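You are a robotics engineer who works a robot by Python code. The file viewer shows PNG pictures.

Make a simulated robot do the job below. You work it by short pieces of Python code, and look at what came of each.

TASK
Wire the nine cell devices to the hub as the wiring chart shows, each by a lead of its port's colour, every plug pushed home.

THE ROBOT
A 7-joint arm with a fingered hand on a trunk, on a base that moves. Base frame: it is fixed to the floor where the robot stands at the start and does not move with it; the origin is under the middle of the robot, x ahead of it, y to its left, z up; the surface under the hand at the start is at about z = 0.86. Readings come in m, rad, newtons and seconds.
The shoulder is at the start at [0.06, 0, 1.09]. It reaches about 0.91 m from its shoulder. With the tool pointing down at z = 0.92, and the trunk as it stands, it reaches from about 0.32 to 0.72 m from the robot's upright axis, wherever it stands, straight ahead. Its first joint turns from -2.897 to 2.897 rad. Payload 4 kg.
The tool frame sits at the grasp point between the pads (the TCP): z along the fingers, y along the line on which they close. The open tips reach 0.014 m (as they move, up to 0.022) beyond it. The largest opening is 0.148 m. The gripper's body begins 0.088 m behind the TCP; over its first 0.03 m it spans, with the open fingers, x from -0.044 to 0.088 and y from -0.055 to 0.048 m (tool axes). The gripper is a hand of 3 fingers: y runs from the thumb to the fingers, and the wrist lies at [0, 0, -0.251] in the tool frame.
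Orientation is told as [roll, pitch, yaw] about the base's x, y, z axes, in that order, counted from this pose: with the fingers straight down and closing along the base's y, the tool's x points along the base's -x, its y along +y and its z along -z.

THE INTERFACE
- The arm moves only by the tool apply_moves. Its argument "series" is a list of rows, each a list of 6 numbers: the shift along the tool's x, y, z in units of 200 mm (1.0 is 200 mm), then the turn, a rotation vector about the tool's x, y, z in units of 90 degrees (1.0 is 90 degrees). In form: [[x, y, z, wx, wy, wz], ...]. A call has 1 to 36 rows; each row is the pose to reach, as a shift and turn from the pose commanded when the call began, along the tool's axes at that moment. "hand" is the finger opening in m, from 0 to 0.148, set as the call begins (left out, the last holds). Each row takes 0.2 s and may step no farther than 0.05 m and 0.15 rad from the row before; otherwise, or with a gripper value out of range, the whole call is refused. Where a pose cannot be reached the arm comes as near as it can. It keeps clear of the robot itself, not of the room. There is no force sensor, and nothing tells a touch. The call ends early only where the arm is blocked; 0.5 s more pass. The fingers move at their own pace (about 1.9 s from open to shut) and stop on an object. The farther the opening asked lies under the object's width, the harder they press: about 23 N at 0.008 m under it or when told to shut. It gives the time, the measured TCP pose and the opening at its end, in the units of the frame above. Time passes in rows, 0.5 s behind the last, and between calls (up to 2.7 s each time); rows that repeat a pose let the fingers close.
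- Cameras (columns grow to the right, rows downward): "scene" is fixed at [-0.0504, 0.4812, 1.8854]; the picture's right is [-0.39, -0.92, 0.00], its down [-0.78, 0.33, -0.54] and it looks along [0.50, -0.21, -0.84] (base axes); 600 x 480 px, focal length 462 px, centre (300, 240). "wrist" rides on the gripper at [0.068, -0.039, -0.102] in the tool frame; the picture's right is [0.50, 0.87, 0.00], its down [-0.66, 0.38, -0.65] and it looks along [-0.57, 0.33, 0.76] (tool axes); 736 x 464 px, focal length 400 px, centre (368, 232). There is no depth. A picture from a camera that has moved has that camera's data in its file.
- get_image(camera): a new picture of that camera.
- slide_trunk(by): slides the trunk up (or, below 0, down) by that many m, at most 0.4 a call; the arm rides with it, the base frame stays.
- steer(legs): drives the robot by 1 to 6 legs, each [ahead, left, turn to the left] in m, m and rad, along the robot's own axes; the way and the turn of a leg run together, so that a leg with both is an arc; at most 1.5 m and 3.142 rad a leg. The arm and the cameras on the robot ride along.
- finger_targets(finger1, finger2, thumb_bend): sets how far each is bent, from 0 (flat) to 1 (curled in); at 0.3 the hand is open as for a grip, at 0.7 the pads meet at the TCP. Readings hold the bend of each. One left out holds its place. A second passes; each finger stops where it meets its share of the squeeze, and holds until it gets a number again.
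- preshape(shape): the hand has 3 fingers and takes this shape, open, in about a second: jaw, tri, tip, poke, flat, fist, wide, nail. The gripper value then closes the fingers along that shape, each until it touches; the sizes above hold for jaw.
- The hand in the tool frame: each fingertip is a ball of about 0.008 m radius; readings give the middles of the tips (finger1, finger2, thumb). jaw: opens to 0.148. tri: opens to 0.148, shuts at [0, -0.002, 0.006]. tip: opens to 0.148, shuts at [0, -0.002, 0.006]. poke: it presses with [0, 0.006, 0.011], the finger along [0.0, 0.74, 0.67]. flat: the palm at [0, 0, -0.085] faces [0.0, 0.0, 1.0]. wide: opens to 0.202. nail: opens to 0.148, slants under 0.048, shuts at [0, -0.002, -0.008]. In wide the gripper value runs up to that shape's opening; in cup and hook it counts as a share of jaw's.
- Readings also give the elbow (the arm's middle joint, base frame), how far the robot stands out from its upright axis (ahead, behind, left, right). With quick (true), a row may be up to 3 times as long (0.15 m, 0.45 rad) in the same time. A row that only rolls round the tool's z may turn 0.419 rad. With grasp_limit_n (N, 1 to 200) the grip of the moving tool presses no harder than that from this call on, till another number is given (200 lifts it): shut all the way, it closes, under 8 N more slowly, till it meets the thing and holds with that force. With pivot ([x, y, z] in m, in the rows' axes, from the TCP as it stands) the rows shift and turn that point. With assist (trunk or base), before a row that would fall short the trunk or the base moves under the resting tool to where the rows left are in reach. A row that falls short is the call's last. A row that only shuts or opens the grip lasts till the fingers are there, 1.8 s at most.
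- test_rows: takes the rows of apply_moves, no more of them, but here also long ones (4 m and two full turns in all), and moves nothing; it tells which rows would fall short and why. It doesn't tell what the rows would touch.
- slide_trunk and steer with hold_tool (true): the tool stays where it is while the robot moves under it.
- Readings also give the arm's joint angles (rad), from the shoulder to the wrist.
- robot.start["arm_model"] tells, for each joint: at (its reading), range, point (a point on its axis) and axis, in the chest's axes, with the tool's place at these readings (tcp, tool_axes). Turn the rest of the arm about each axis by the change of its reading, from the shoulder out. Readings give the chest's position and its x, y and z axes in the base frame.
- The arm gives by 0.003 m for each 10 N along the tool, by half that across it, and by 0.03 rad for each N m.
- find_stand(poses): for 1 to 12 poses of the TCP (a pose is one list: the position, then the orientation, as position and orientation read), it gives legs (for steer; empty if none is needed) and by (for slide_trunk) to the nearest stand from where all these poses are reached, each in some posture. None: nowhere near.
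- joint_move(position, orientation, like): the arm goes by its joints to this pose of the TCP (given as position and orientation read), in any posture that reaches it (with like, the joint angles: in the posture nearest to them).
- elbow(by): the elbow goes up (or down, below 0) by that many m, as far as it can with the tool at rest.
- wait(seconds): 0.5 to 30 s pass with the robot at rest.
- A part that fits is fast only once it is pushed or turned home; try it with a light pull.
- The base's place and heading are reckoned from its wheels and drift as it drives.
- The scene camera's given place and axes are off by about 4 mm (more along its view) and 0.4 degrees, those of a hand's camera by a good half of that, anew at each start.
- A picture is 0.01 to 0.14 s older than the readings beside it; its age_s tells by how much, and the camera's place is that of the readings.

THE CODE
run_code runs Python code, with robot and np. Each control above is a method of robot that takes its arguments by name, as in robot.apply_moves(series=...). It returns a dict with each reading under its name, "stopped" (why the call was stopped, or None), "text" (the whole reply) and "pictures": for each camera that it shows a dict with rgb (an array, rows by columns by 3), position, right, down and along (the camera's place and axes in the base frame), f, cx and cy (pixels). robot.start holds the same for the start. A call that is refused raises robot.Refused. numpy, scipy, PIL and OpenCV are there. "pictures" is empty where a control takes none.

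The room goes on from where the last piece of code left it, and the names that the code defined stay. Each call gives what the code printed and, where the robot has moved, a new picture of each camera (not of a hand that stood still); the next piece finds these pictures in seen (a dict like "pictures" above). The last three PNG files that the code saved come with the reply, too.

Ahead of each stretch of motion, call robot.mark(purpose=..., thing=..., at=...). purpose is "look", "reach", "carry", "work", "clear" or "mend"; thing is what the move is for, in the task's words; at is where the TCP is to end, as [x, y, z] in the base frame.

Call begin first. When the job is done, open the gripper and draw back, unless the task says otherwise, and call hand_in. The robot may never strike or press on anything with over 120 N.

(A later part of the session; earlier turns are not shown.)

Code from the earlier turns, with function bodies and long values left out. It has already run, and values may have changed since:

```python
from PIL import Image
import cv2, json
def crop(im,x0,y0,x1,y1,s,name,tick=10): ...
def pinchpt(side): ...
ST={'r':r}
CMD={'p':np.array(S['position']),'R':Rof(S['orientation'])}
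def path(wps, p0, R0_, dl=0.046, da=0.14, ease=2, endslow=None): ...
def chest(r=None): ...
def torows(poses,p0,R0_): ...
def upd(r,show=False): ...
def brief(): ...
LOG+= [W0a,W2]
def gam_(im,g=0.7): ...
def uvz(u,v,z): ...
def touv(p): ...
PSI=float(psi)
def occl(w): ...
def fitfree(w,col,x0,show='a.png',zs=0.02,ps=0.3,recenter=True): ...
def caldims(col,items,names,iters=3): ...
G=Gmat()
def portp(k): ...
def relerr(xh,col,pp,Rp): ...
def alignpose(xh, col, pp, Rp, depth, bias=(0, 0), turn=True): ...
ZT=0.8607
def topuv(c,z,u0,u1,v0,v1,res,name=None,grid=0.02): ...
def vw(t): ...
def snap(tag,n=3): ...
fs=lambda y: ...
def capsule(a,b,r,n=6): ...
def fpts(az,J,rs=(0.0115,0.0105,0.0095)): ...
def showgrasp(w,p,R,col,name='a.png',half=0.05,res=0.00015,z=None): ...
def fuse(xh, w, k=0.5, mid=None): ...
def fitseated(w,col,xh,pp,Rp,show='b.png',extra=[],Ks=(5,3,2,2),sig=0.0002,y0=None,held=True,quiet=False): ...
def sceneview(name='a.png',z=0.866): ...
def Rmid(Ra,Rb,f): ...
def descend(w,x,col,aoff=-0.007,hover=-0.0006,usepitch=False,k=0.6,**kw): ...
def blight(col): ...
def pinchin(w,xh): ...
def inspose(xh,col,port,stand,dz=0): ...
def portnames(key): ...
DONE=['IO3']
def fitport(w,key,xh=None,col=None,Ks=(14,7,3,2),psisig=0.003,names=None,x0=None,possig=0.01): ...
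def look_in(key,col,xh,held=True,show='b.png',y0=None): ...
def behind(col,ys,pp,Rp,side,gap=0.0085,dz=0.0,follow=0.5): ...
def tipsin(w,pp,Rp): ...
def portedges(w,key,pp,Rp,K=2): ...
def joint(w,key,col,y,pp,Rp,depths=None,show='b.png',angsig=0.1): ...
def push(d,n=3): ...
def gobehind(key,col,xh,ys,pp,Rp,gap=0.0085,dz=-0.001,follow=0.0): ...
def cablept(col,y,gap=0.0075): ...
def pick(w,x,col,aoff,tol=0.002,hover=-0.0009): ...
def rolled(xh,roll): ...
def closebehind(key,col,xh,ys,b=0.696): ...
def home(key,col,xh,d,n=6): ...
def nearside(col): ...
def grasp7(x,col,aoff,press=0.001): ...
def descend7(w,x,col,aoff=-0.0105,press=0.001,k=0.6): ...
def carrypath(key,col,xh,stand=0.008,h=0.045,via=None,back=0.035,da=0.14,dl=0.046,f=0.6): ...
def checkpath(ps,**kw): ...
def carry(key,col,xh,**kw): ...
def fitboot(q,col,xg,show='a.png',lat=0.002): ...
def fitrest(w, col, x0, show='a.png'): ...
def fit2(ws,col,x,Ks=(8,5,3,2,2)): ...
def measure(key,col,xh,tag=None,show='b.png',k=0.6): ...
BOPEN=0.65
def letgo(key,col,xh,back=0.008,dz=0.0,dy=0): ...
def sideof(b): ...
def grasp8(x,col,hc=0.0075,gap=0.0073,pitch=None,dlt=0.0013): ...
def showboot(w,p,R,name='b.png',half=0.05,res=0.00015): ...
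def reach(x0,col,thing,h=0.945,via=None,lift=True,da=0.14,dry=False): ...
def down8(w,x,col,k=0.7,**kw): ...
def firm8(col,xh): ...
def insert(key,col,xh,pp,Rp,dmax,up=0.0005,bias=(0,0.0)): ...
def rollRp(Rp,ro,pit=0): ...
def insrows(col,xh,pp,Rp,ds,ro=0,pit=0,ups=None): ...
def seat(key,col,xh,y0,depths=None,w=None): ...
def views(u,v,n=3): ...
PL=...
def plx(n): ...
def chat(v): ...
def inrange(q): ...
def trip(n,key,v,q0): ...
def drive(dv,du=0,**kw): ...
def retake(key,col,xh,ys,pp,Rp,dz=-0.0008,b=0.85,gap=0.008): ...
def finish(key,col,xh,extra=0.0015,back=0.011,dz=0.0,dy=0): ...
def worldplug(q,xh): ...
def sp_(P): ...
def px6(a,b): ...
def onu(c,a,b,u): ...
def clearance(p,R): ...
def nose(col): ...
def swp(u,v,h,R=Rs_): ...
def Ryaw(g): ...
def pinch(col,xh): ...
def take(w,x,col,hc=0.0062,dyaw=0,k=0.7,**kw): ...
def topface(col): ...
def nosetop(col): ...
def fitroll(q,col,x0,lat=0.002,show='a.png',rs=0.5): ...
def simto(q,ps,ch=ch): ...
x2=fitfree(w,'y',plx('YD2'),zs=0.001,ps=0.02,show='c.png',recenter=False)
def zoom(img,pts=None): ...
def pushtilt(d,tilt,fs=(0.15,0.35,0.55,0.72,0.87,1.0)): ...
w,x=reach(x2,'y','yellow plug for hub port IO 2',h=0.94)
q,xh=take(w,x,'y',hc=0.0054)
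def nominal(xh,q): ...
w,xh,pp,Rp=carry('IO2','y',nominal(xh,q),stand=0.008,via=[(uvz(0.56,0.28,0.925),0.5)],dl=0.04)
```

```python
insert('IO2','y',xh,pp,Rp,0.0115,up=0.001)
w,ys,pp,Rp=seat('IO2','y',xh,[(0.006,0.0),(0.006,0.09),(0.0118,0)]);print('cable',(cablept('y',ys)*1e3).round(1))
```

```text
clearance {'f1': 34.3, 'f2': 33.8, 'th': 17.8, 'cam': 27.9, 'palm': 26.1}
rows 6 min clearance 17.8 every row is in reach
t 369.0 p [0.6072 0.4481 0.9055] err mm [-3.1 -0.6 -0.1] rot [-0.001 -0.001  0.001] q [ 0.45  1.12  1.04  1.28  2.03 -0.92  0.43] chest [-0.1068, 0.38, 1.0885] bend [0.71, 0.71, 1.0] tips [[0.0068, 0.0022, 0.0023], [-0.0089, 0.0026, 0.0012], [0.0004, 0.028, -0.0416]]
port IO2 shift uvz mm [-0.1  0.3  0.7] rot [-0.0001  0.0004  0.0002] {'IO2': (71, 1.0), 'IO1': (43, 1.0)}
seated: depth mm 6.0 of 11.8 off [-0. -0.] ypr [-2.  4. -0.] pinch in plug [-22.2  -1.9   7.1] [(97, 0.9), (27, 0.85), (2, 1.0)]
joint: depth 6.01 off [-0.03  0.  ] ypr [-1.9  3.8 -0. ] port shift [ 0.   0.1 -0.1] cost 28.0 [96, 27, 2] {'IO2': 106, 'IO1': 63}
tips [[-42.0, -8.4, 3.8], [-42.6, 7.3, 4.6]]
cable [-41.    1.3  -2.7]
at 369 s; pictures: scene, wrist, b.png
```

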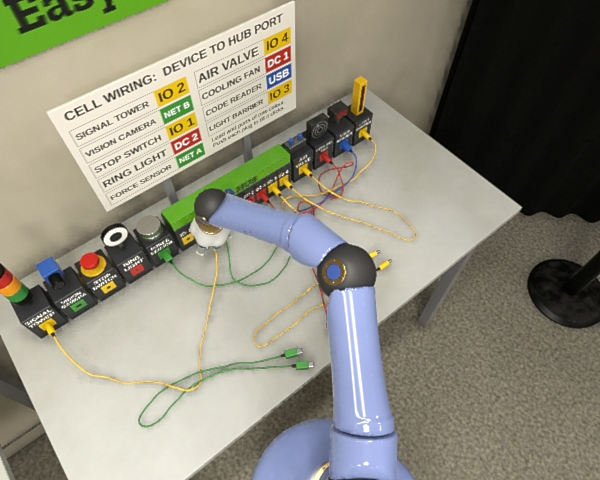

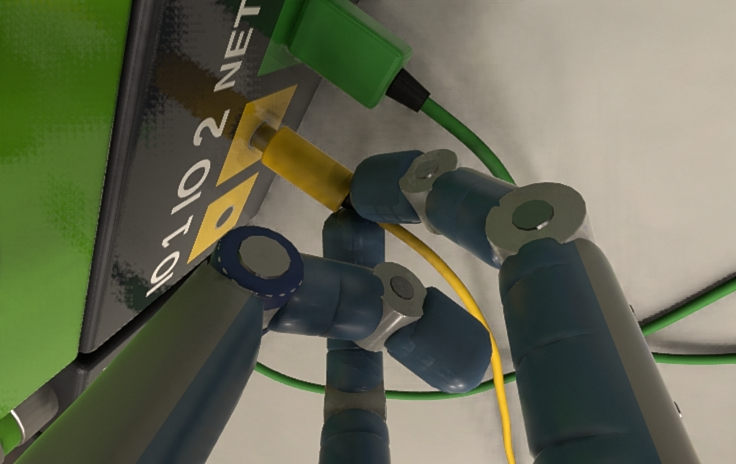

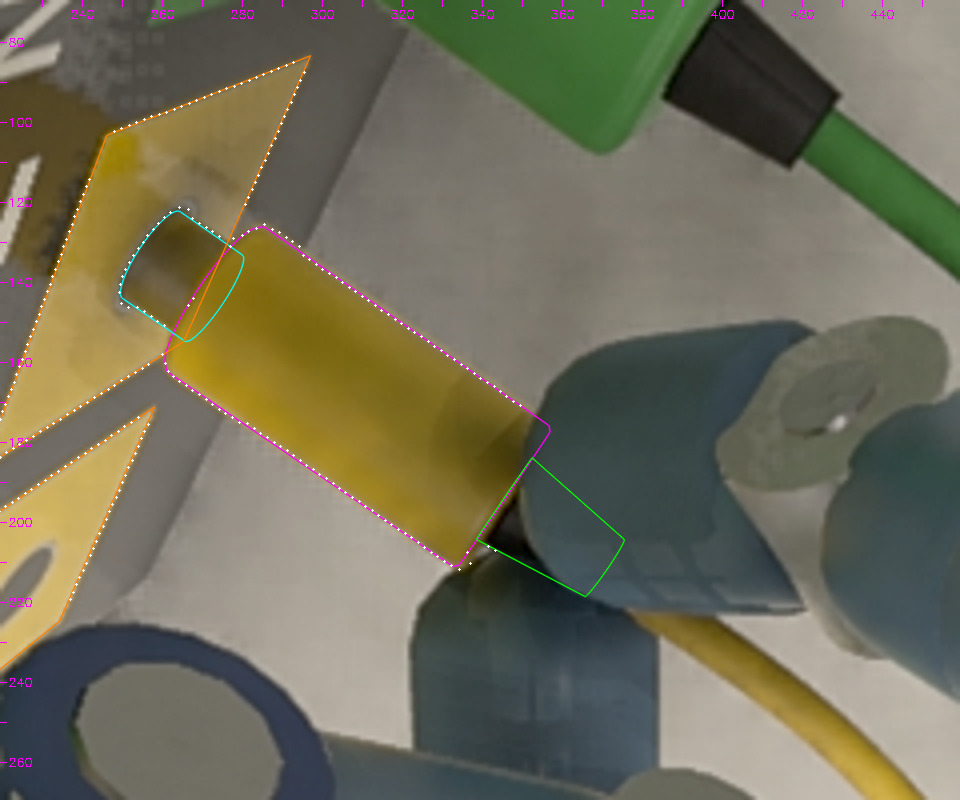

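```python
w,ys,pp,Rp=home('IO2','y',xh,[0.0105,-0.0003,0.0035],5)
```

```text
t 370.3 p [0.6157 0.4493 0.9106] err mm [-4.8 -1.9  1.5] rot [-0.003  0.005 -0.   ] q [ 0.43  1.14  1.04  1.21  2.05 -0.96  0.39] chest [-0.1067, 0.3807, 1.089] bend [0.7, 0.7, 1.0] tips [[0.0072, 0.0064, 0.0032], [-0.0081, 0.0082, 0.0036], [0.0004, 0.028, -0.0416]]
port IO2 shift uvz mm [0.1 0.6 0.8] rot [-0.0001  0.0002 -0.0004] {'IO2': (53, 1.0), 'IO1': (29, 1.0)}
seated: depth mm 8.2 of 11.8 off [-0.1 -0. ] ypr [-0.6  8.3 -0. ] pinch in plug [-18.8  -2.6  10.9] [(90, 0.87), (17, 0.41), 0]
joint: depth 8.10 off [-0.1  -0.06] ypr [-0.4  7.2 -0. ] port shift [ 0.1  0.1 -0.4] cost 22.4 [90, 20, 0] {'IO2': 77, 'IO1': 41}
tips [[-37.0, -10.1, 6.5], [-38.3, 5.3, 5.4]]
cable [-38.7   0.2  -4.9]
at 370 s; pictures: scene, wrist, b.png
```

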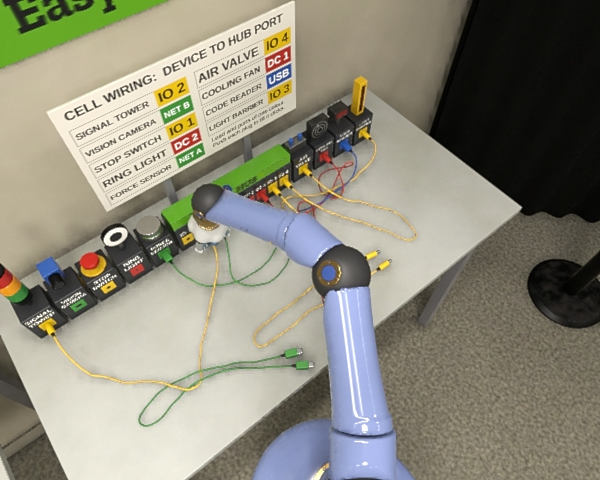

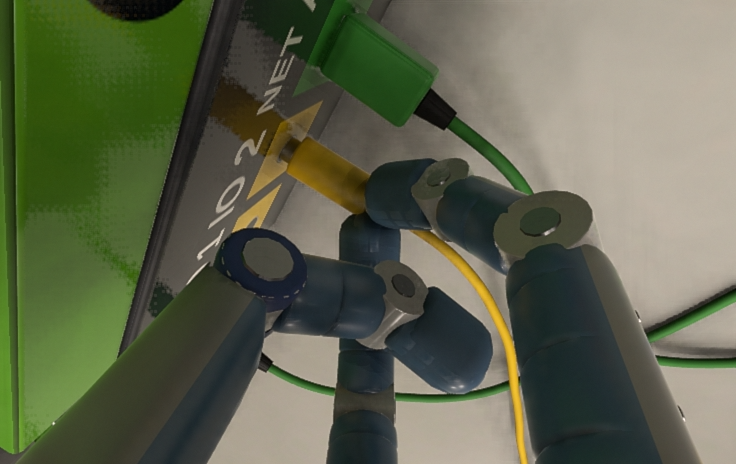

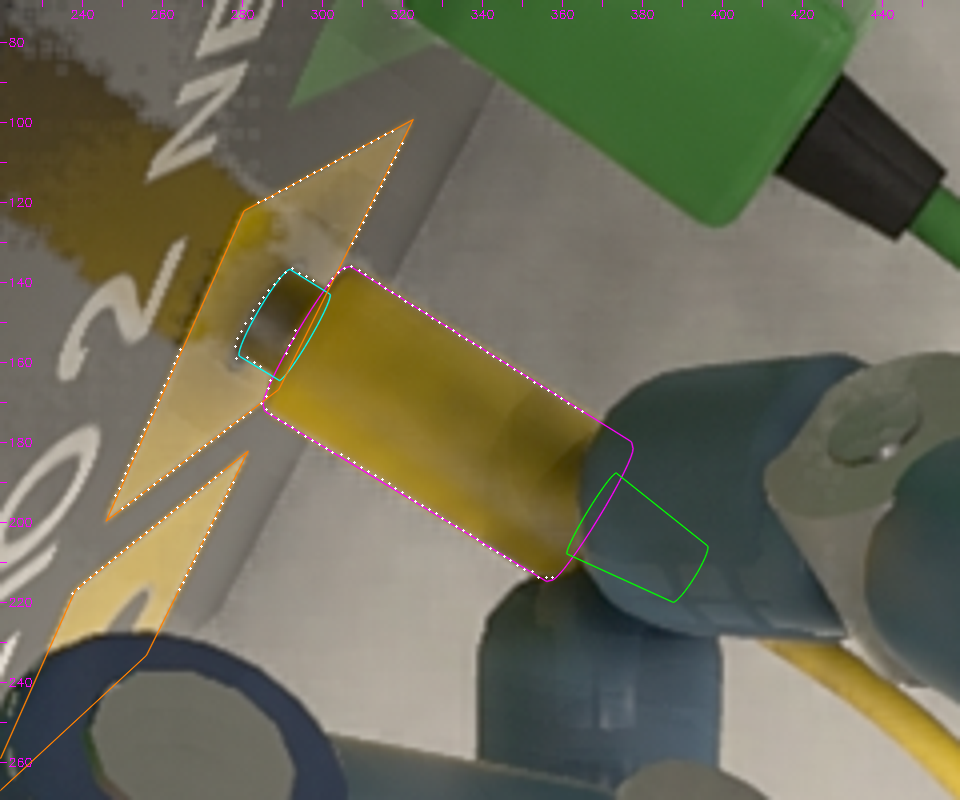

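```python
push([-0.009,0.001,-0.003],2)
upd(robot.finger_targets(finger1=BOPEN,finger2=BOPEN));brief()
w,ys,pp,Rp=seat('IO2','y',xh,[(0.006,0.08),(0.008,0.08),(0.011,0.05)])
print('cable',(cablept('y',ys)*1e3).round(1),'first contact would be',(Rp.T@(pinchpt(0.0103)-pp)*1e3).round(1))
```

```text
t 371.1 p [0.6111 0.4495 0.9066] err mm [-0.5 -0.3  0.6] rot [-0.001 -0.004  0.001] q [ 0.45  1.12  1.04  1.26  2.04 -0.93  0.42] chest [-0.1073, 0.3816, 1.0895] bend [0.72, 0.71, 1.0] tips [[0.0071, 0.0026, 0.0014], [-0.0079, 0.0015, 0.0017], [0.0004, 0.028, -0.0416]]
t 372.2 p [0.6113 0.45   0.9061] err mm [-0.3  0.2  0.1] rot [ 0.    -0.004  0.001] q [ 0.45  1.12  1.04  1.26  2.04 -0.93  0.42] chest [-0.1073, 0.3816, 1.0895] bend [0.65, 0.65, 1.0] tips [[0.0147, 0.0093, 0.006], [-0.0157, 0.0089, 0.006], [-0.0001, 0.0287, -0.0381]]
port IO2 shift uvz mm [-0.4  0.   0.3] rot [-0.0001  0.0003 -0.0004] {'IO2': (58, 1.0), 'IO1': (36, 1.0)}
seated: depth mm 7.8 of 11.8 off [-0.1 -0. ] ypr [-0.5  6.1 -0. ] pinch in plug [-25.2  -1.    3.1] [(107, 0.88), (22, 0.41), (36, 0.75)]
joint: depth 7.82 off [-0.09 -0.04] ypr [-0.6  5.9 -0. ] port shift [ 0.   0.  -0.1] cost 36.4 [107, 22, 36] {'IO2': 86, 'IO1': 54}
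tips [[-43.6, -16.0, -1.4], [-42.7, 14.4, -1.3]]
cable [-39.1   0.3  -4.1] first contact would be [-40.2  -1.3  -0.3]
at 372 s; pictures: scene, wrist, b.png
```

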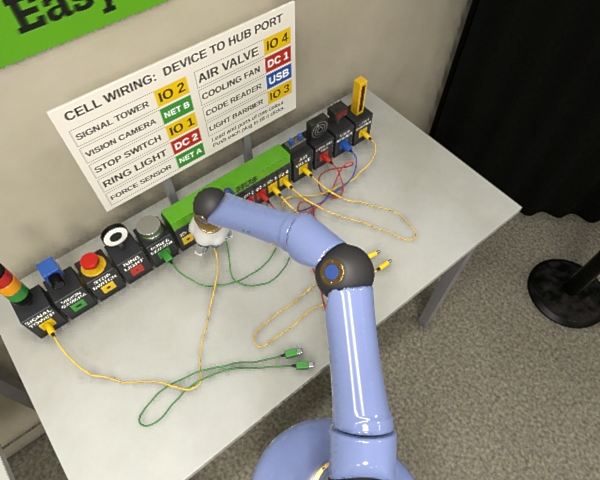

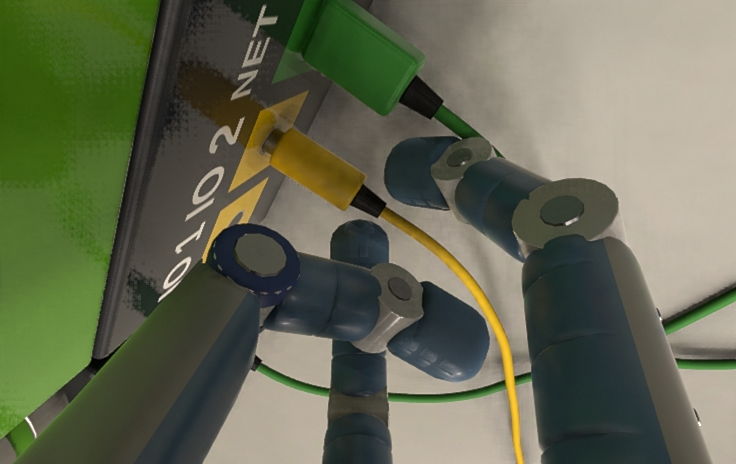

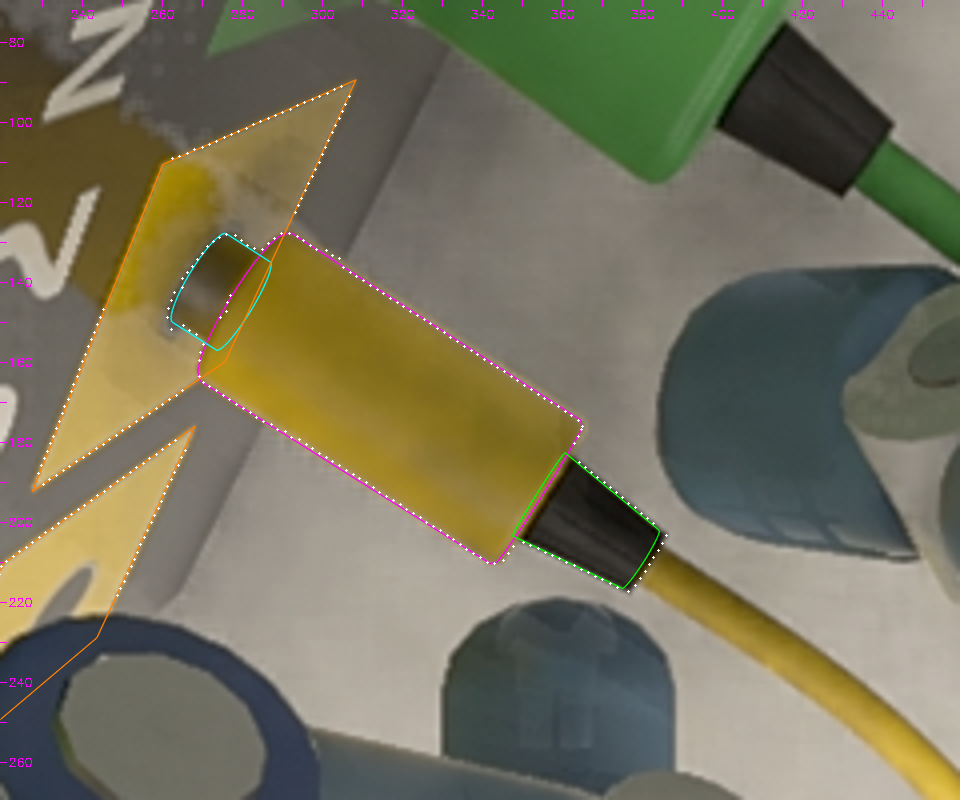

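```python
w,ys,pp,Rp=retake('IO2','y',xh,ys,pp,Rp,dz=-0.0002)
```

```text
[ 0.6524  1.6165 -4.0382]
t 373.0 p [0.6108 0.4517 0.9024] err mm [-1.   0.2  0.4] rot [ 0.    -0.004  0.001] q [ 0.44  1.13  1.03  1.26  2.03 -0.92  0.42] chest [-0.1073, 0.3816, 1.0895] bend [0.65, 0.65, 1.0] tips [[0.0147, 0.0093, 0.006], [-0.0146, 0.0079, 0.0058], [-0.0001, 0.0287, -0.0381]]
t 374.0 p [0.6102 0.4511 0.9019] err mm [-1.6 -0.4 -0.1] rot [-0.001 -0.001 -0.001] q [ 0.44  1.13  1.03  1.26  2.03 -0.92  0.42] chest [-0.1075, 0.3816, 1.0895] bend [0.71, 0.71, 1.0] tips [[0.0072, 0.0027, 0.0035], [-0.0076, 0.002, 0.0031], [0.0007, 0.028, -0.0415]]
port IO2 shift uvz mm [-0.1 -0.   0.1] rot [-0.0001  0.0002  0.0003] {'IO2': (61, 1.0), 'IO1': (36, 1.0)}
seated: depth mm 8.2 of 11.8 off [0. 0.] ypr [-3.4  0.1 -0. ] pinch in plug [-20.4  -1.9  -1.2] [(98, 0.87), (20, 0.8), (17, 0.82)]
joint: depth 8.22 off [0.05 0.02] ypr [-3.4  0.2  0. ] port shift [-0.  0.  0.] cost 30.8 [96, 20, 17] {'IO2': 89, 'IO1': 54}
tips [[-38.3, -7.0, -1.6], [-37.6, 7.7, -1.0]]
cable [-38.8   2.3  -0.1]
at 374 s; pictures: scene, wrist, b.png
```

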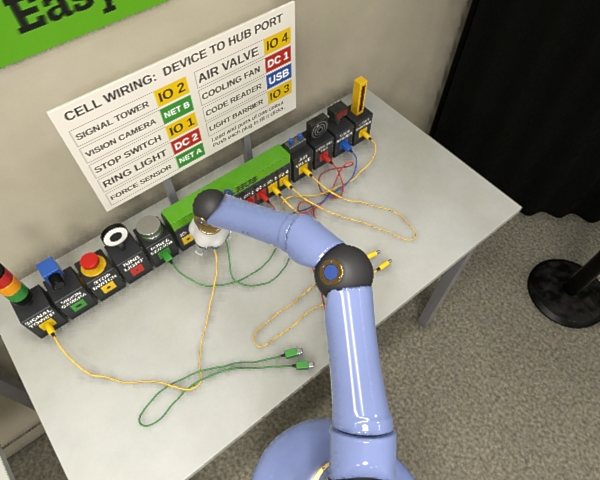

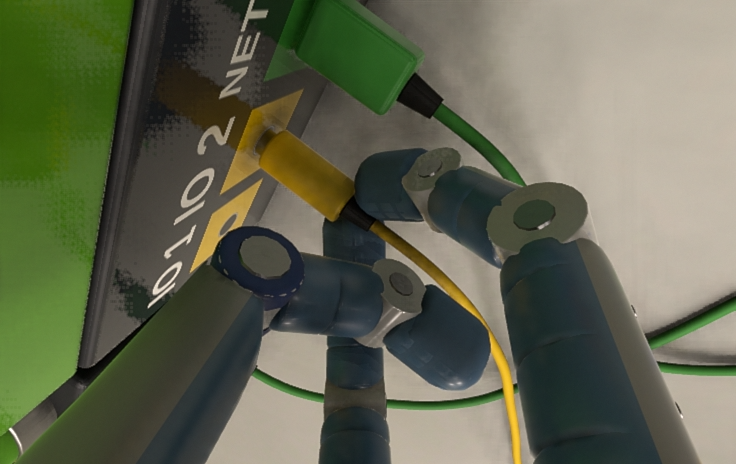

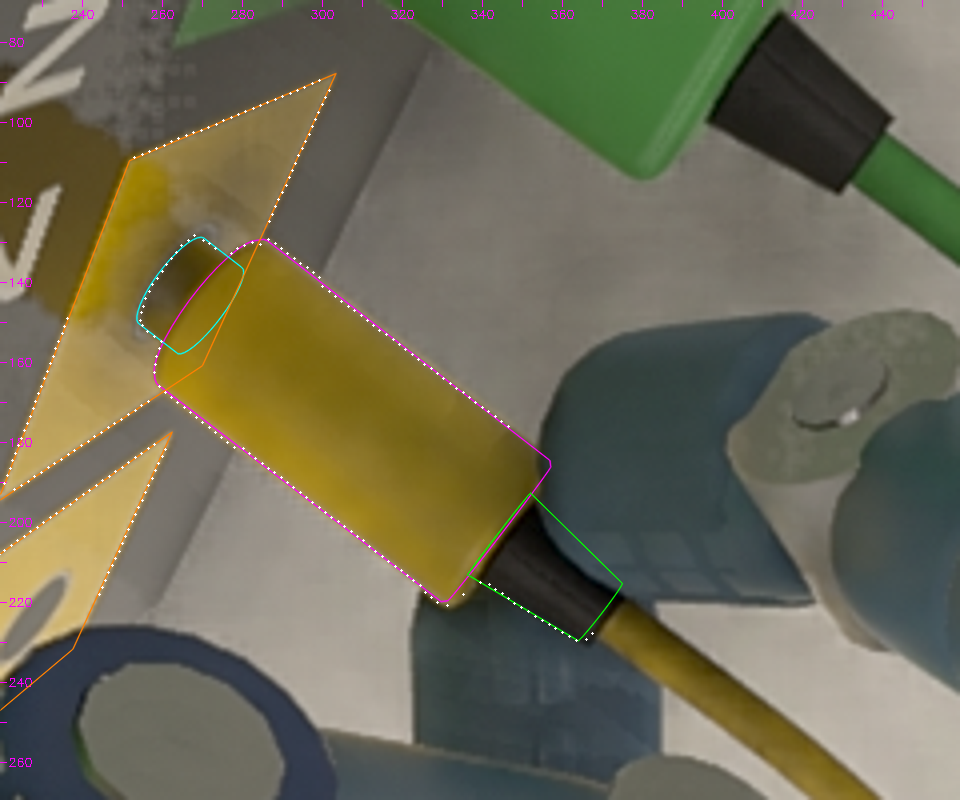

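```python
w,ys,pp,Rp=home('IO2','y',xh,[0.0125,-0.0008,0.0012],5)
```

```text
t 375.4 p [0.6187 0.4523 0.9024] err mm [-5.4 -1.7 -0.8] rot [-0.002  0.005  0.002] q [ 0.41  1.15  1.03  1.19  2.04 -0.95  0.39] chest [-0.108, 0.3805, 1.0894] bend [0.7, 0.7, 1.0] tips [[0.0061, 0.0073, 0.0025], [-0.0061, 0.0086, 0.0032], [0.0007, 0.028, -0.0415]]
port IO2 shift uvz mm [0.7 0.  0.9] rot [-0.      0.0002 -0.0004] {'IO2': (52, 1.0), 'IO1': (18, 1.0)}
seated: depth mm 11.1 of 11.8 off [0. 0.] ypr [-2.9  0.7  0. ] pinch in plug [-19.7  -2.8  -0.8] [(86, 0.95), 0, (15, 1.0)]
joint: depth 11.01 off [0.04 0.02] ypr [-2.3  0.   0. ] port shift [ 0.   0.1 -0.1] cost 14.3 [86, 0, 16] {'IO2': 74, 'IO1': 27}
tips [[-34.1, -7.2, -0.5], [-34.8, 5.0, -1.6]]
cable [-36.1   1.5  -0. ]
at 375 s; pictures: scene, wrist, b.png
```

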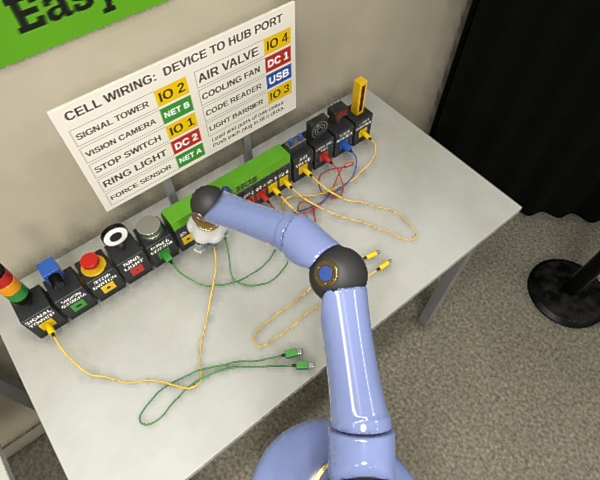

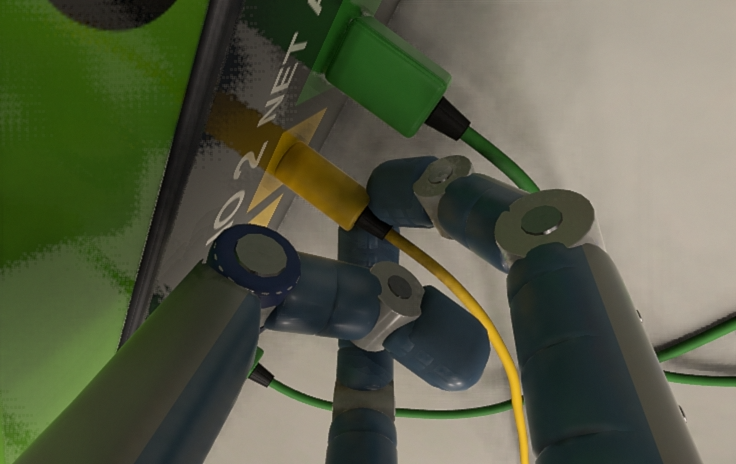

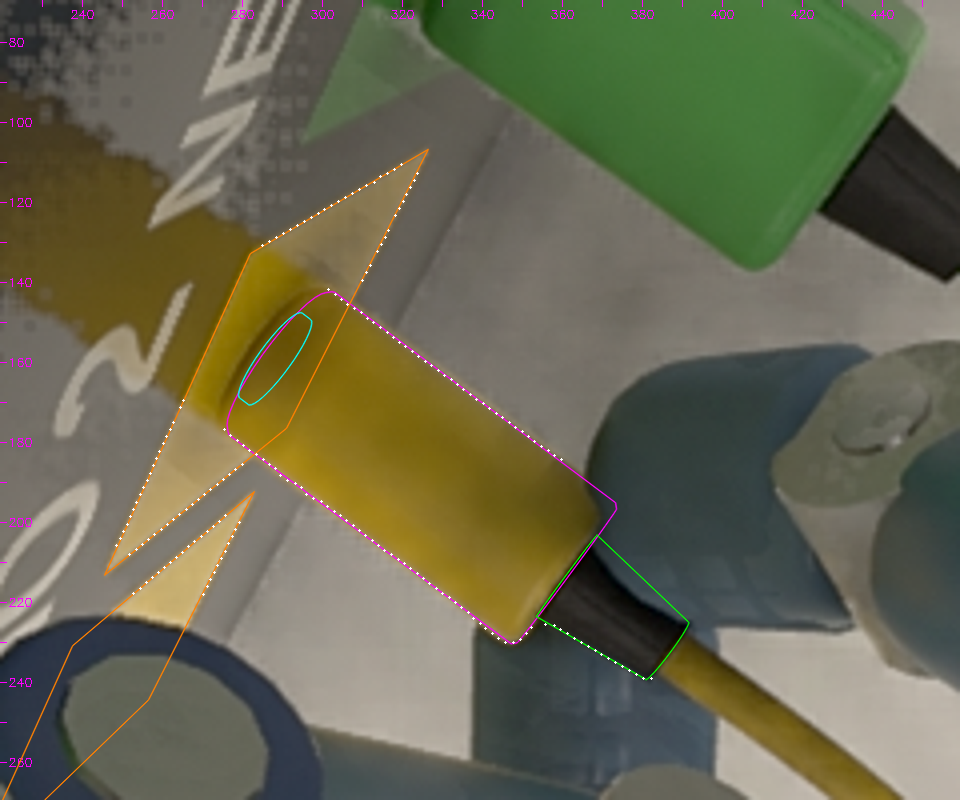

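```python
w,ys,pp,Rp=finish('IO2','y',xh,extra=0.0015,back=0.0115,dz=-0.001)
DONE.append('IO2')
sc=sceneview('c.png');topuv(sc,0.867,0.28,0.56,0.14,0.68,0.0004,'a.png',0.05);0
```

```text
t 377.1 p [0.6129 0.4514 0.9014] err mm [-0.1  0.4 -0.7] rot [ 0.001 -0.001  0.001] q [ 0.44  1.13  1.03  1.25  2.03 -0.92  0.42] chest [-0.1064, 0.3813, 1.0891] bend [0.71, 0.71, 1.0] tips [[0.0074, 0.0006, 0.0017], [-0.0066, 0.0026, 0.0037], [0.0007, 0.028, -0.0415]]
t 379.1 p [0.6125 0.4523 0.9031] err mm [-0.5  1.3  1. ] rot [ 0.002 -0.002  0.001] q [ 0.44  1.13  1.03  1.25  2.03 -0.93  0.42] chest [-0.1069, 0.3812, 1.0891] bend [0.65, 0.65, 1.0] tips [[0.015, 0.0083, 0.0067], [-0.0151, 0.009, 0.0062], [-0.0003, 0.0284, -0.0385]]
port IO2 shift uvz mm [-0.4  0.3  0.6] rot [-0.0001  0.0002  0.0001] {'IO2': (59, 1.0), 'IO1': (32, 1.0)}
seated: depth mm 11.0 of 11.8 off [0. 0.] ypr [-4.   3.9 -0. ] pinch in plug [-25.7  -3.2  -2.3] [(93, 0.88), 0, (37, 0.62)]
joint: depth 10.93 off [0.07 0.04] ypr [-3.5  3.5  0. ] port shift [ 0.   0.1 -0. ] cost 25.6 [93, 0, 37] {'IO2': 88, 'IO1': 48}
tips [[-40.1, -15.5, -5.1], [-40.5, 14.6, -4.9]]
at 379 s; pictures: scene, wrist, b.png, c.png, a.png
```

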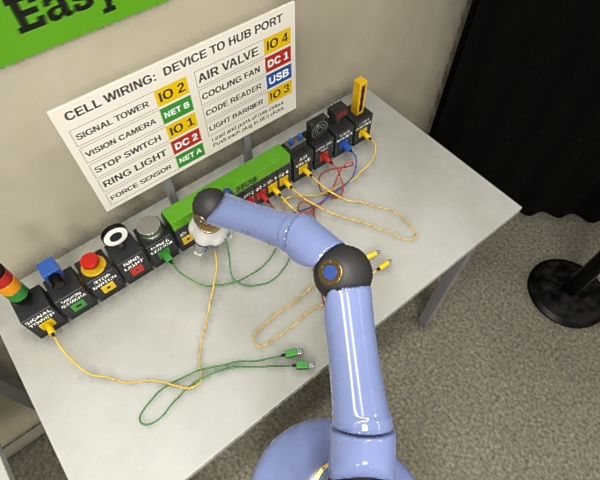

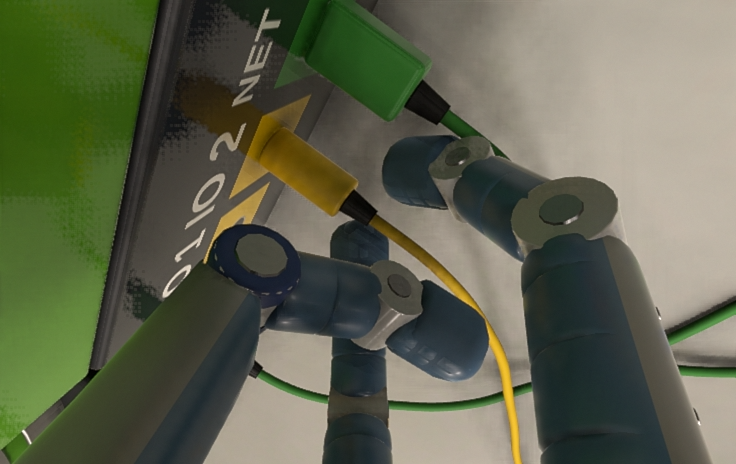

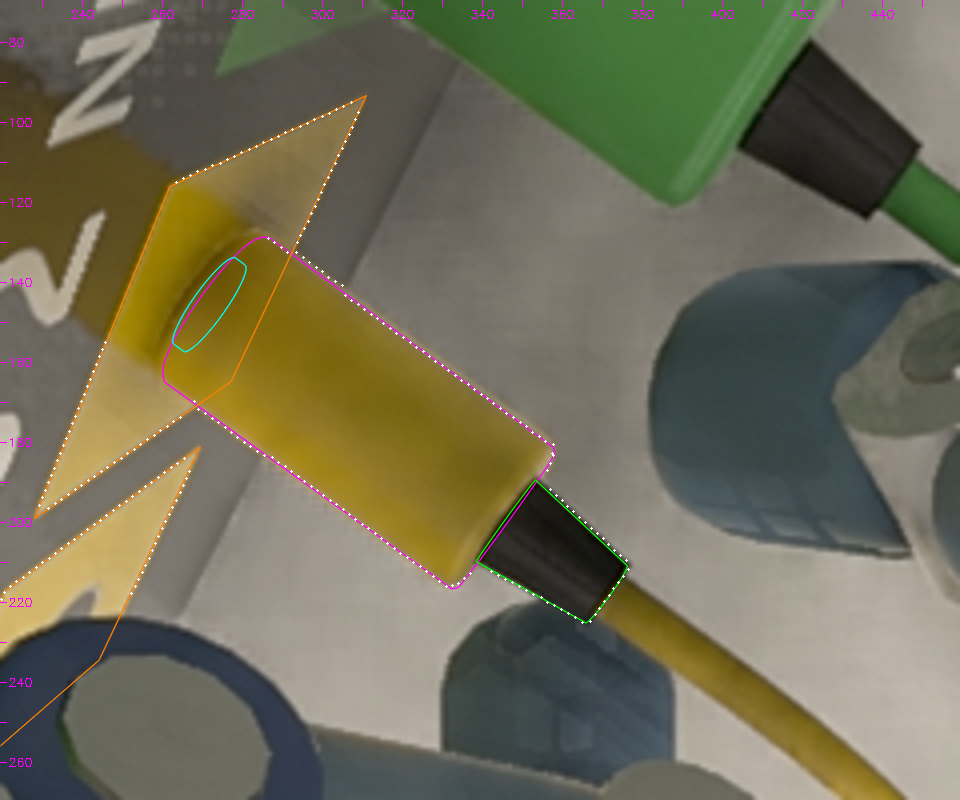

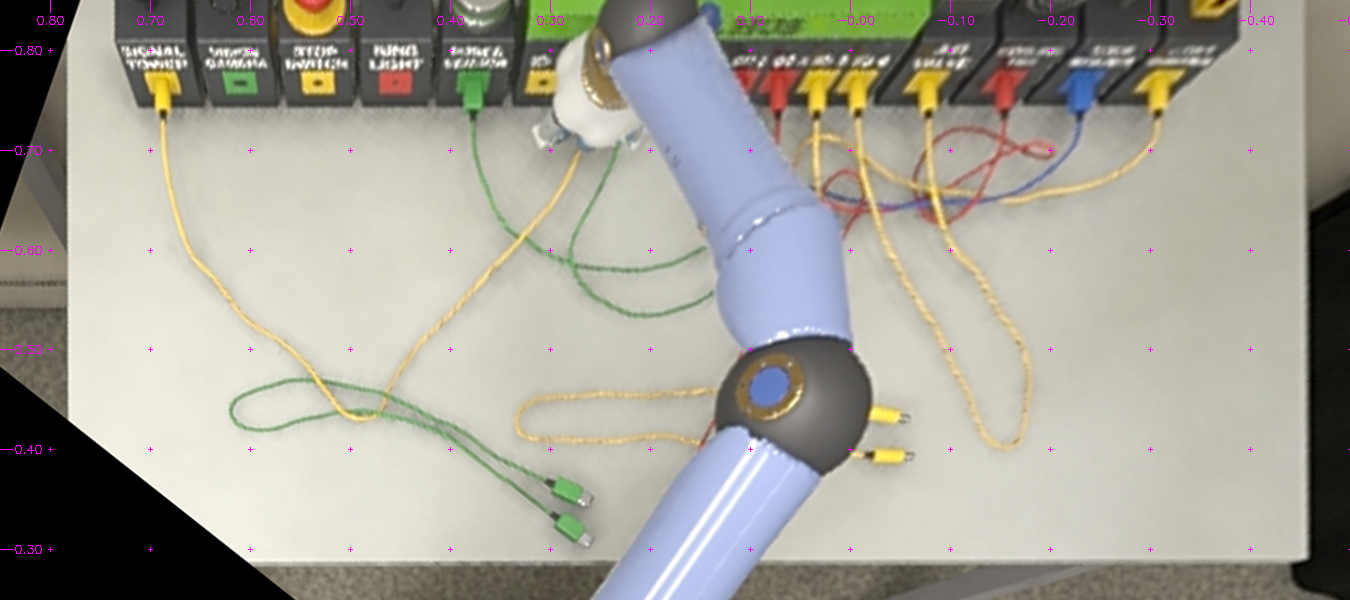

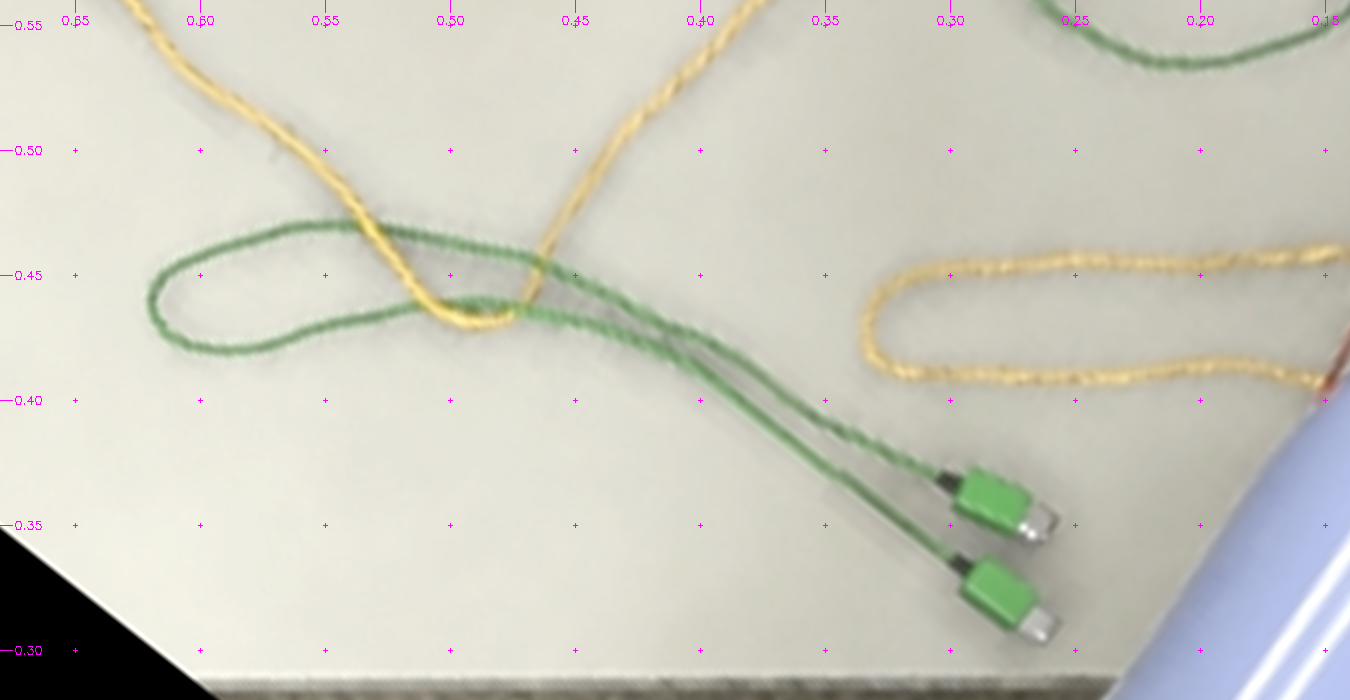

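```python
ims=[]
for key in('IO2','IO4','ST','AV'):
    L_=[q_ for q_ in LOG if q_['tag']==key+'in']
    col_=[]
    for q_ in(L_[-2],L_[-1]):
        im=crop(gam_(q_['rgb'],0.7),245,105,325,185,5,None,0).copy();cv2.putText(im,key,(5,25),0,0.8,(255,255,255),2);col_.append(im)
    ims.append(np.vstack(col_))
Image.fromarray(np.hstack(ims)).save('a.png')
# refit with the plug held square
for key in('IO2','IO4','ST','AV'):
    q_=[a for a in LOG if a['tag']==key+'in'][-1]
    pp_,Rp_,sq_,xx=fitport(q_,key,None,'y',Ks=(7,4,3,2),names=portnames(key),possig=0.002)
    z=joint(q_,key,'y',np.r_[0.0116,0,0,0,0,0],pp_,Rp_,None,show=None,angsig=0.004)
```

```text
port IO2 shift uvz mm [-0.5  0.1  0.6] rot [-0.  0.  0.] {'IO1': (31, 1.0)}
joint: depth 10.93 off [0.11 0.05] ypr [-0.6 -0.3  0. ] port shift [ 0.2  0.4 -0.2] cost 39.4 [94, 0, 39] {'IO1': 48, 'IO2': 86}
port IO4 shift uvz mm [0.4 1.1 0.8] rot [-0.0001  0.0002  0.0001] {'IO4': (59, 0.98), 'IO3': (27, 0.89)}
joint: depth 11.28 off [0.18 0.1 ] ypr [-0.7 -0.4  0. ] port shift [ 0.1  0.3 -0.2] cost 31.7 [95, 0, 39] {'IO4': 86}
port ST shift uvz mm [0. 0. 0.] rot [0. 0. 0.] {}
joint: depth 11.32 off [0.14 0.07] ypr [-0.5 -0.2  0. ] port shift [-0.6 -0.1  1. ] cost 30.8 [89, 0, 38] {'ST': 88}
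port AV shift uvz mm [0.4 2.5 1.4] rot [0.     0.0001 0.    ] {'AV': (50, 0.98)}
joint: depth 11.18 off [0.09 0.05] ypr [0.  0.1 0. ] port shift [ 0.1  0.1 -0.1] cost 12.8 [97, 0, 39] {'AV': 70}
at 379 s; pictures: a.png
```

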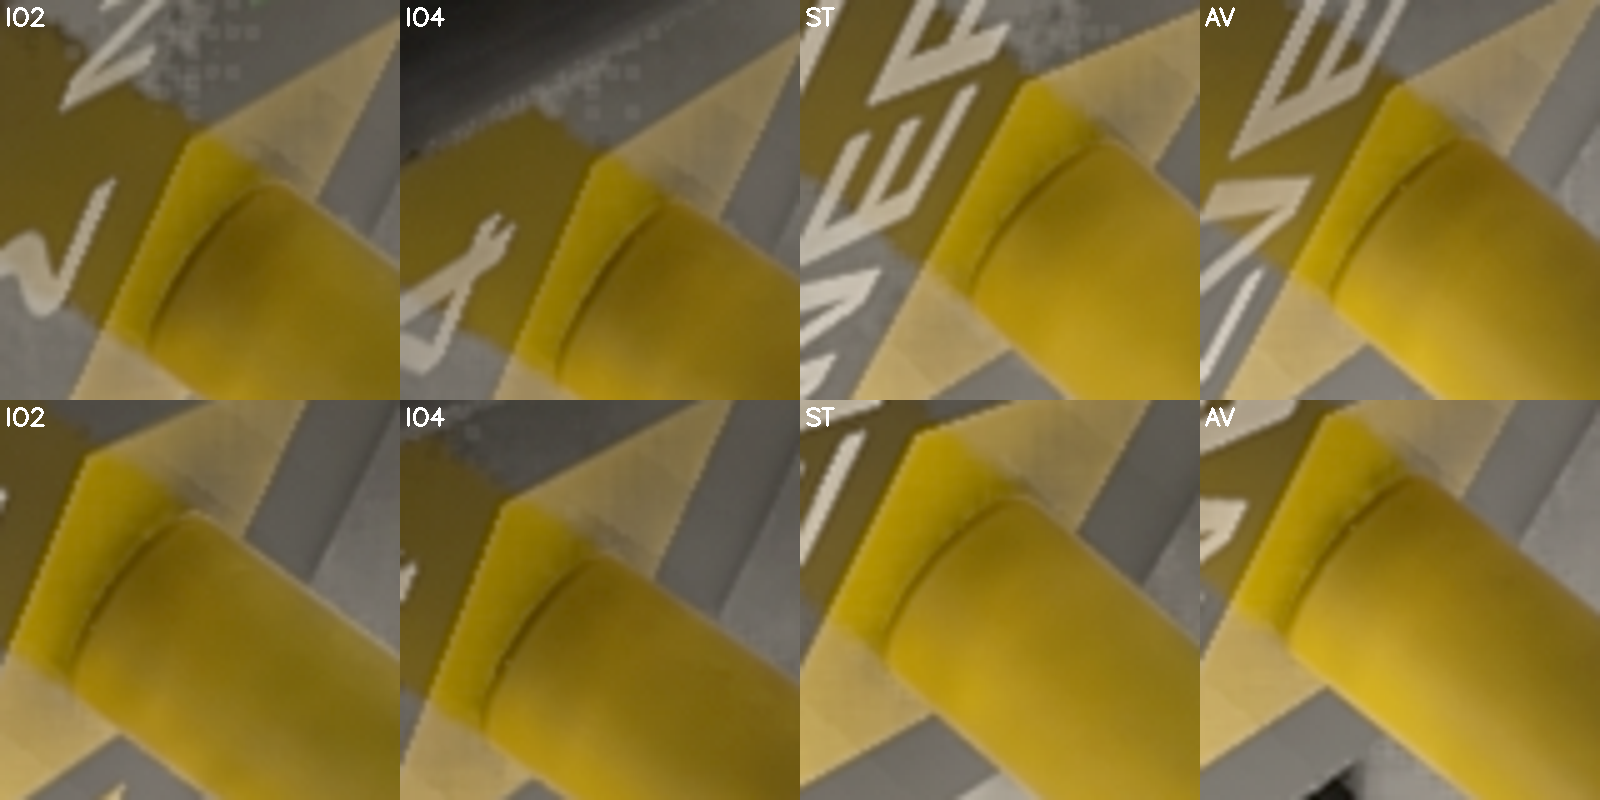

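```python
PL['GB1']=(0.357,0.283,-114);PL['GB2']=(0.322,0.279,-127);PL['YB1']=(0.434,-0.035,-98);PL['YB2']=(0.393,-0.037,-90);PL['RB2']=(0.350,0.176,152)
q0=np.array(ST['r']['joint angles']);ch=chest()
for n,col in(('GB1','g'),('GB2','g'),('YB1','y'),('YB2','y'),('RB2','r')):
    p,R=grasp8(plx(n),col)
    ps=path([(uvz(0.55,touv(p)[1]*0.5+0.14,0.945),Rmid(CMD['R'],R,0.5)),(p+[0,0,0.028],R),(p,R)],CMD['p'],CMD['R']);Q,em=simto(q0,ps,ch)
    print(n,Q[-1].round(2),round(em,4),robot.test_rows(series=torows(ps,CMD['p'],CMD['R']))['text'][:400].split('fingertips')[0])
```

```text
GB1 [ 0.34  0.51  0.69  2.26  2.26 -0.89  2.76] 0.0 every row is in reach

GB2 [ 0.38  0.47  0.67  2.31  2.35 -0.87  2.87] 0.0 every row is in reach

YB1 [ 0.82  0.81  0.59  1.65  2.09 -0.87  1.78] 0.0 every row is in reach

YB2 [ 0.95  0.72  0.61  1.84  2.03 -0.74  1.68] 0.0 every row is in reach

RB2 [ 1.2   1.41  1.49  1.81  1.98 -1.71 -2.32] 0.0 every row is in reach
at 379 s; pictures: scene, wrist
```

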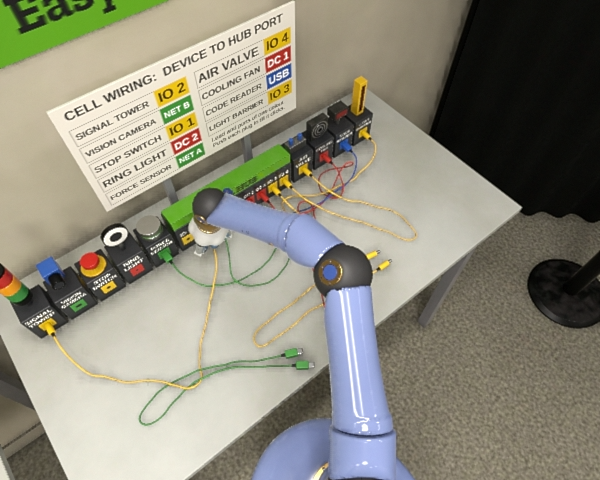

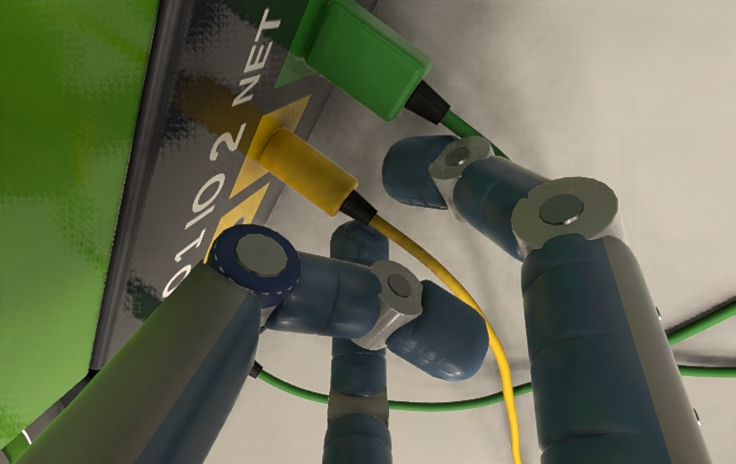

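```python
x0=plx('GB1');x0[2]=ZT+0.0065
w,x=reach(x0,'g','green plug for the vision camera',h=0.945)
x02=plx('GB2');x02[2]=ZT+0.0065
x2=fitfree(w,'g',x02,zs=0.001,ps=0.02,show='c.png',recenter=False);print(touv(x[:3]),touv(x2[:3]),np.degrees([x[3]-PSI,x2[3]-PSI]))
```

```text
rows 17 min clearance 20.2 every row is in reach
t 383.2 p [0.276  0.4001 0.9066] err mm [0.6 0.  1.7] rot [-0.001 -0.005 -0.004] q [ 0.35  0.45  0.75  2.23  2.35 -0.95  2.71] chest [-0.1065, 0.3808, 1.0905] bend [0.65, 0.65, 0.99] tips [[0.0147, 0.0083, 0.0065], [-0.0151, 0.009, 0.0062], [-0.0003, 0.0284, -0.0385]]
plug g [0.2704 0.3674 0.867 ] above rest mm -0.2 yaw -1.751 pitch,roll deg [0.1 0.2] [(113, 0.99), (47, 0.72), (31, 0.87)]
plug g [0.2358 0.3554 0.867 ] above rest mm -0.2 yaw -1.969 pitch,roll deg [0.  0.1] [(48, 0.9), 0, (31, 0.19)]
[0.3573 0.2836 0.867 ] [0.3208 0.2811 0.867 ] [-115.567  -128.0325]
at 383 s; pictures: scene, wrist, a.png, b.png, c.png
```

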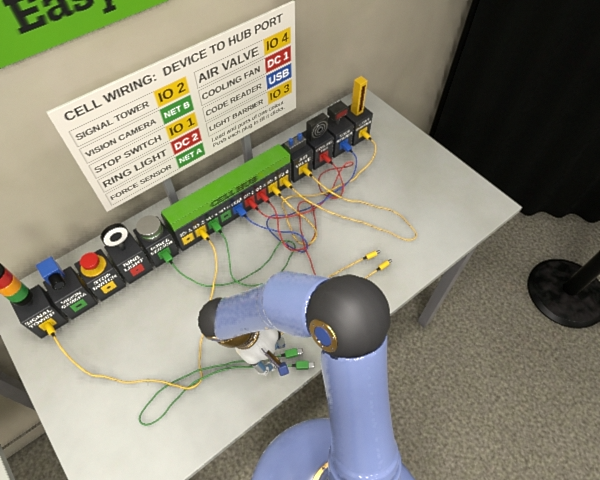

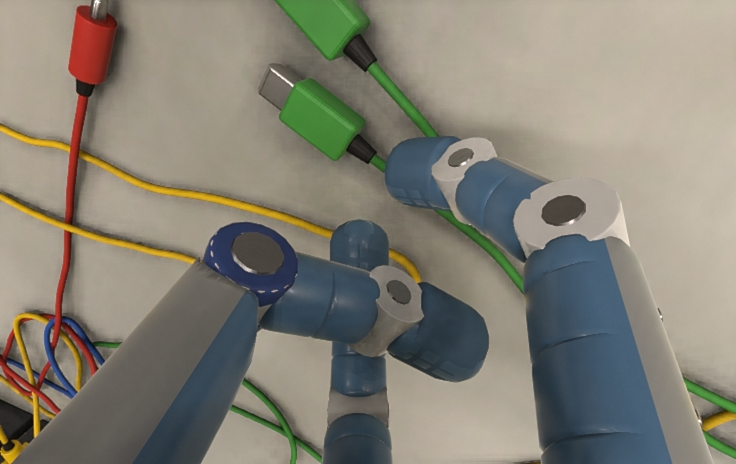

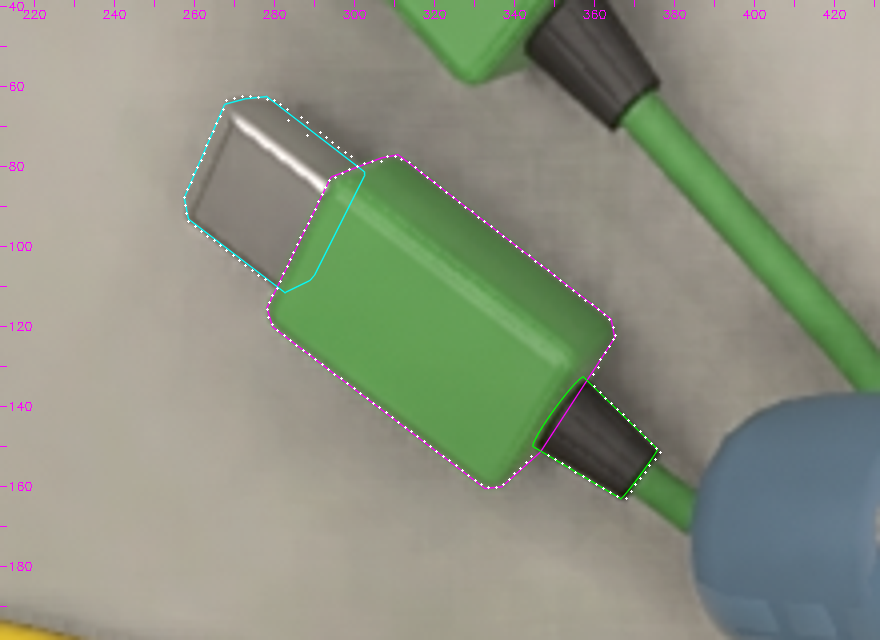

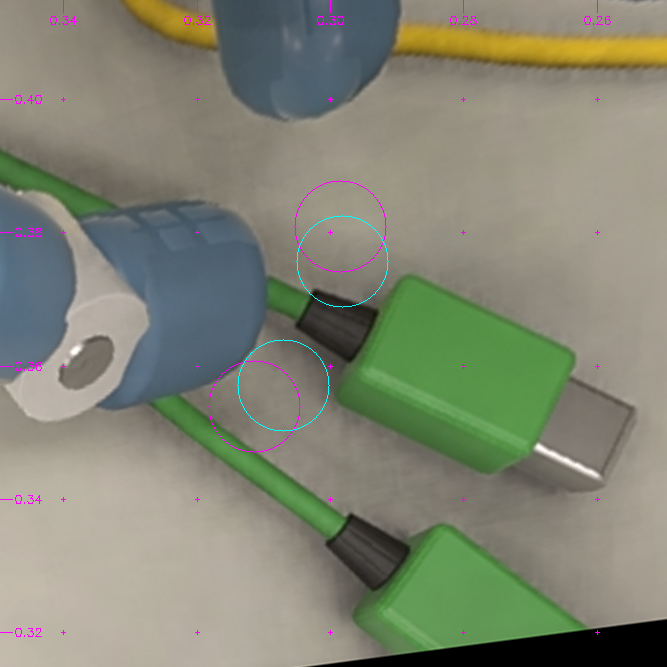

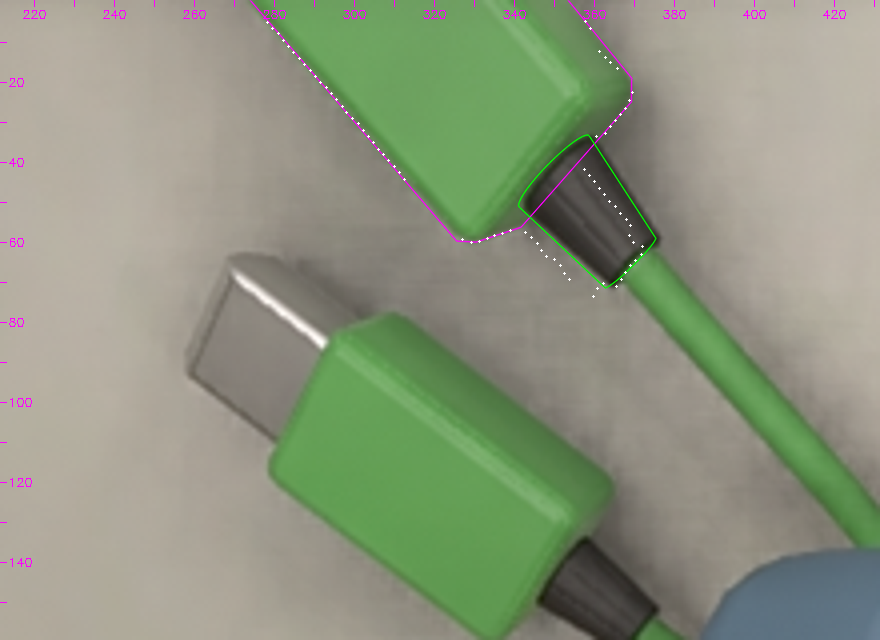

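```python
q,xh=take(w,x,'g',hc=0.0058,gap=0.0075)
```

```text
rows 4 min clearance 307.8 every row is in reach
t 384.4 p [0.2733 0.3858 0.8772] err mm [-0.6  0.4  2.2] rot [ 0.004 -0.002  0.004] q [ 0.35  0.52  0.7   2.25  2.26 -0.9   2.78] chest [-0.1069, 0.3814, 1.0901] bend [0.66, 0.66, 1.0] tips [[0.0148, 0.0075, 0.0048], [-0.0145, 0.008, 0.0054], [-0.0003, 0.0284, -0.0385]]
hand: centre(G) mm [19.7 -0.4 -6.9] ypr [-0.3  9.5  0.6] pinch in plug mm [-23.8   0.1   2.5] half gap 14.7 tip(G) [45.9 -0.6 -2.5] [(127, 0.97), (55, 0.44), (23, 0.74)]
first contact at [-21.8   0.3   2.3]
weak [[0.0094, 0.0033, 0.0036], [-0.0096, 0.0031, 0.0031]]
t 386.4 p [0.2744 0.3842 0.8762] err mm [ 0.5 -1.2  1.2] rot [ 0.    -0.002  0.003] q [ 0.35  0.53  0.7   2.26  2.26 -0.9   2.79] chest [-0.1066, 0.3813, 1.0899] bend [0.71, 0.72, 1.0] tips [[0.0084, -0.0001, 0.0016], [-0.0076, 0.0005, 0.0022], [0.0005, 0.0262, -0.0409]]
hand: centre(G) mm [23.5 -1.  -0.1] ypr [-0.9 11.   3.7] pinch in plug mm [-22.6   0.4   2.7] half gap 8.0 tip(G) [49.5 -1.5  5. ] [(127, 0.92), (59, 0.49), (3, 1.0)]
at 386 s; pictures: scene, wrist, a.png
```

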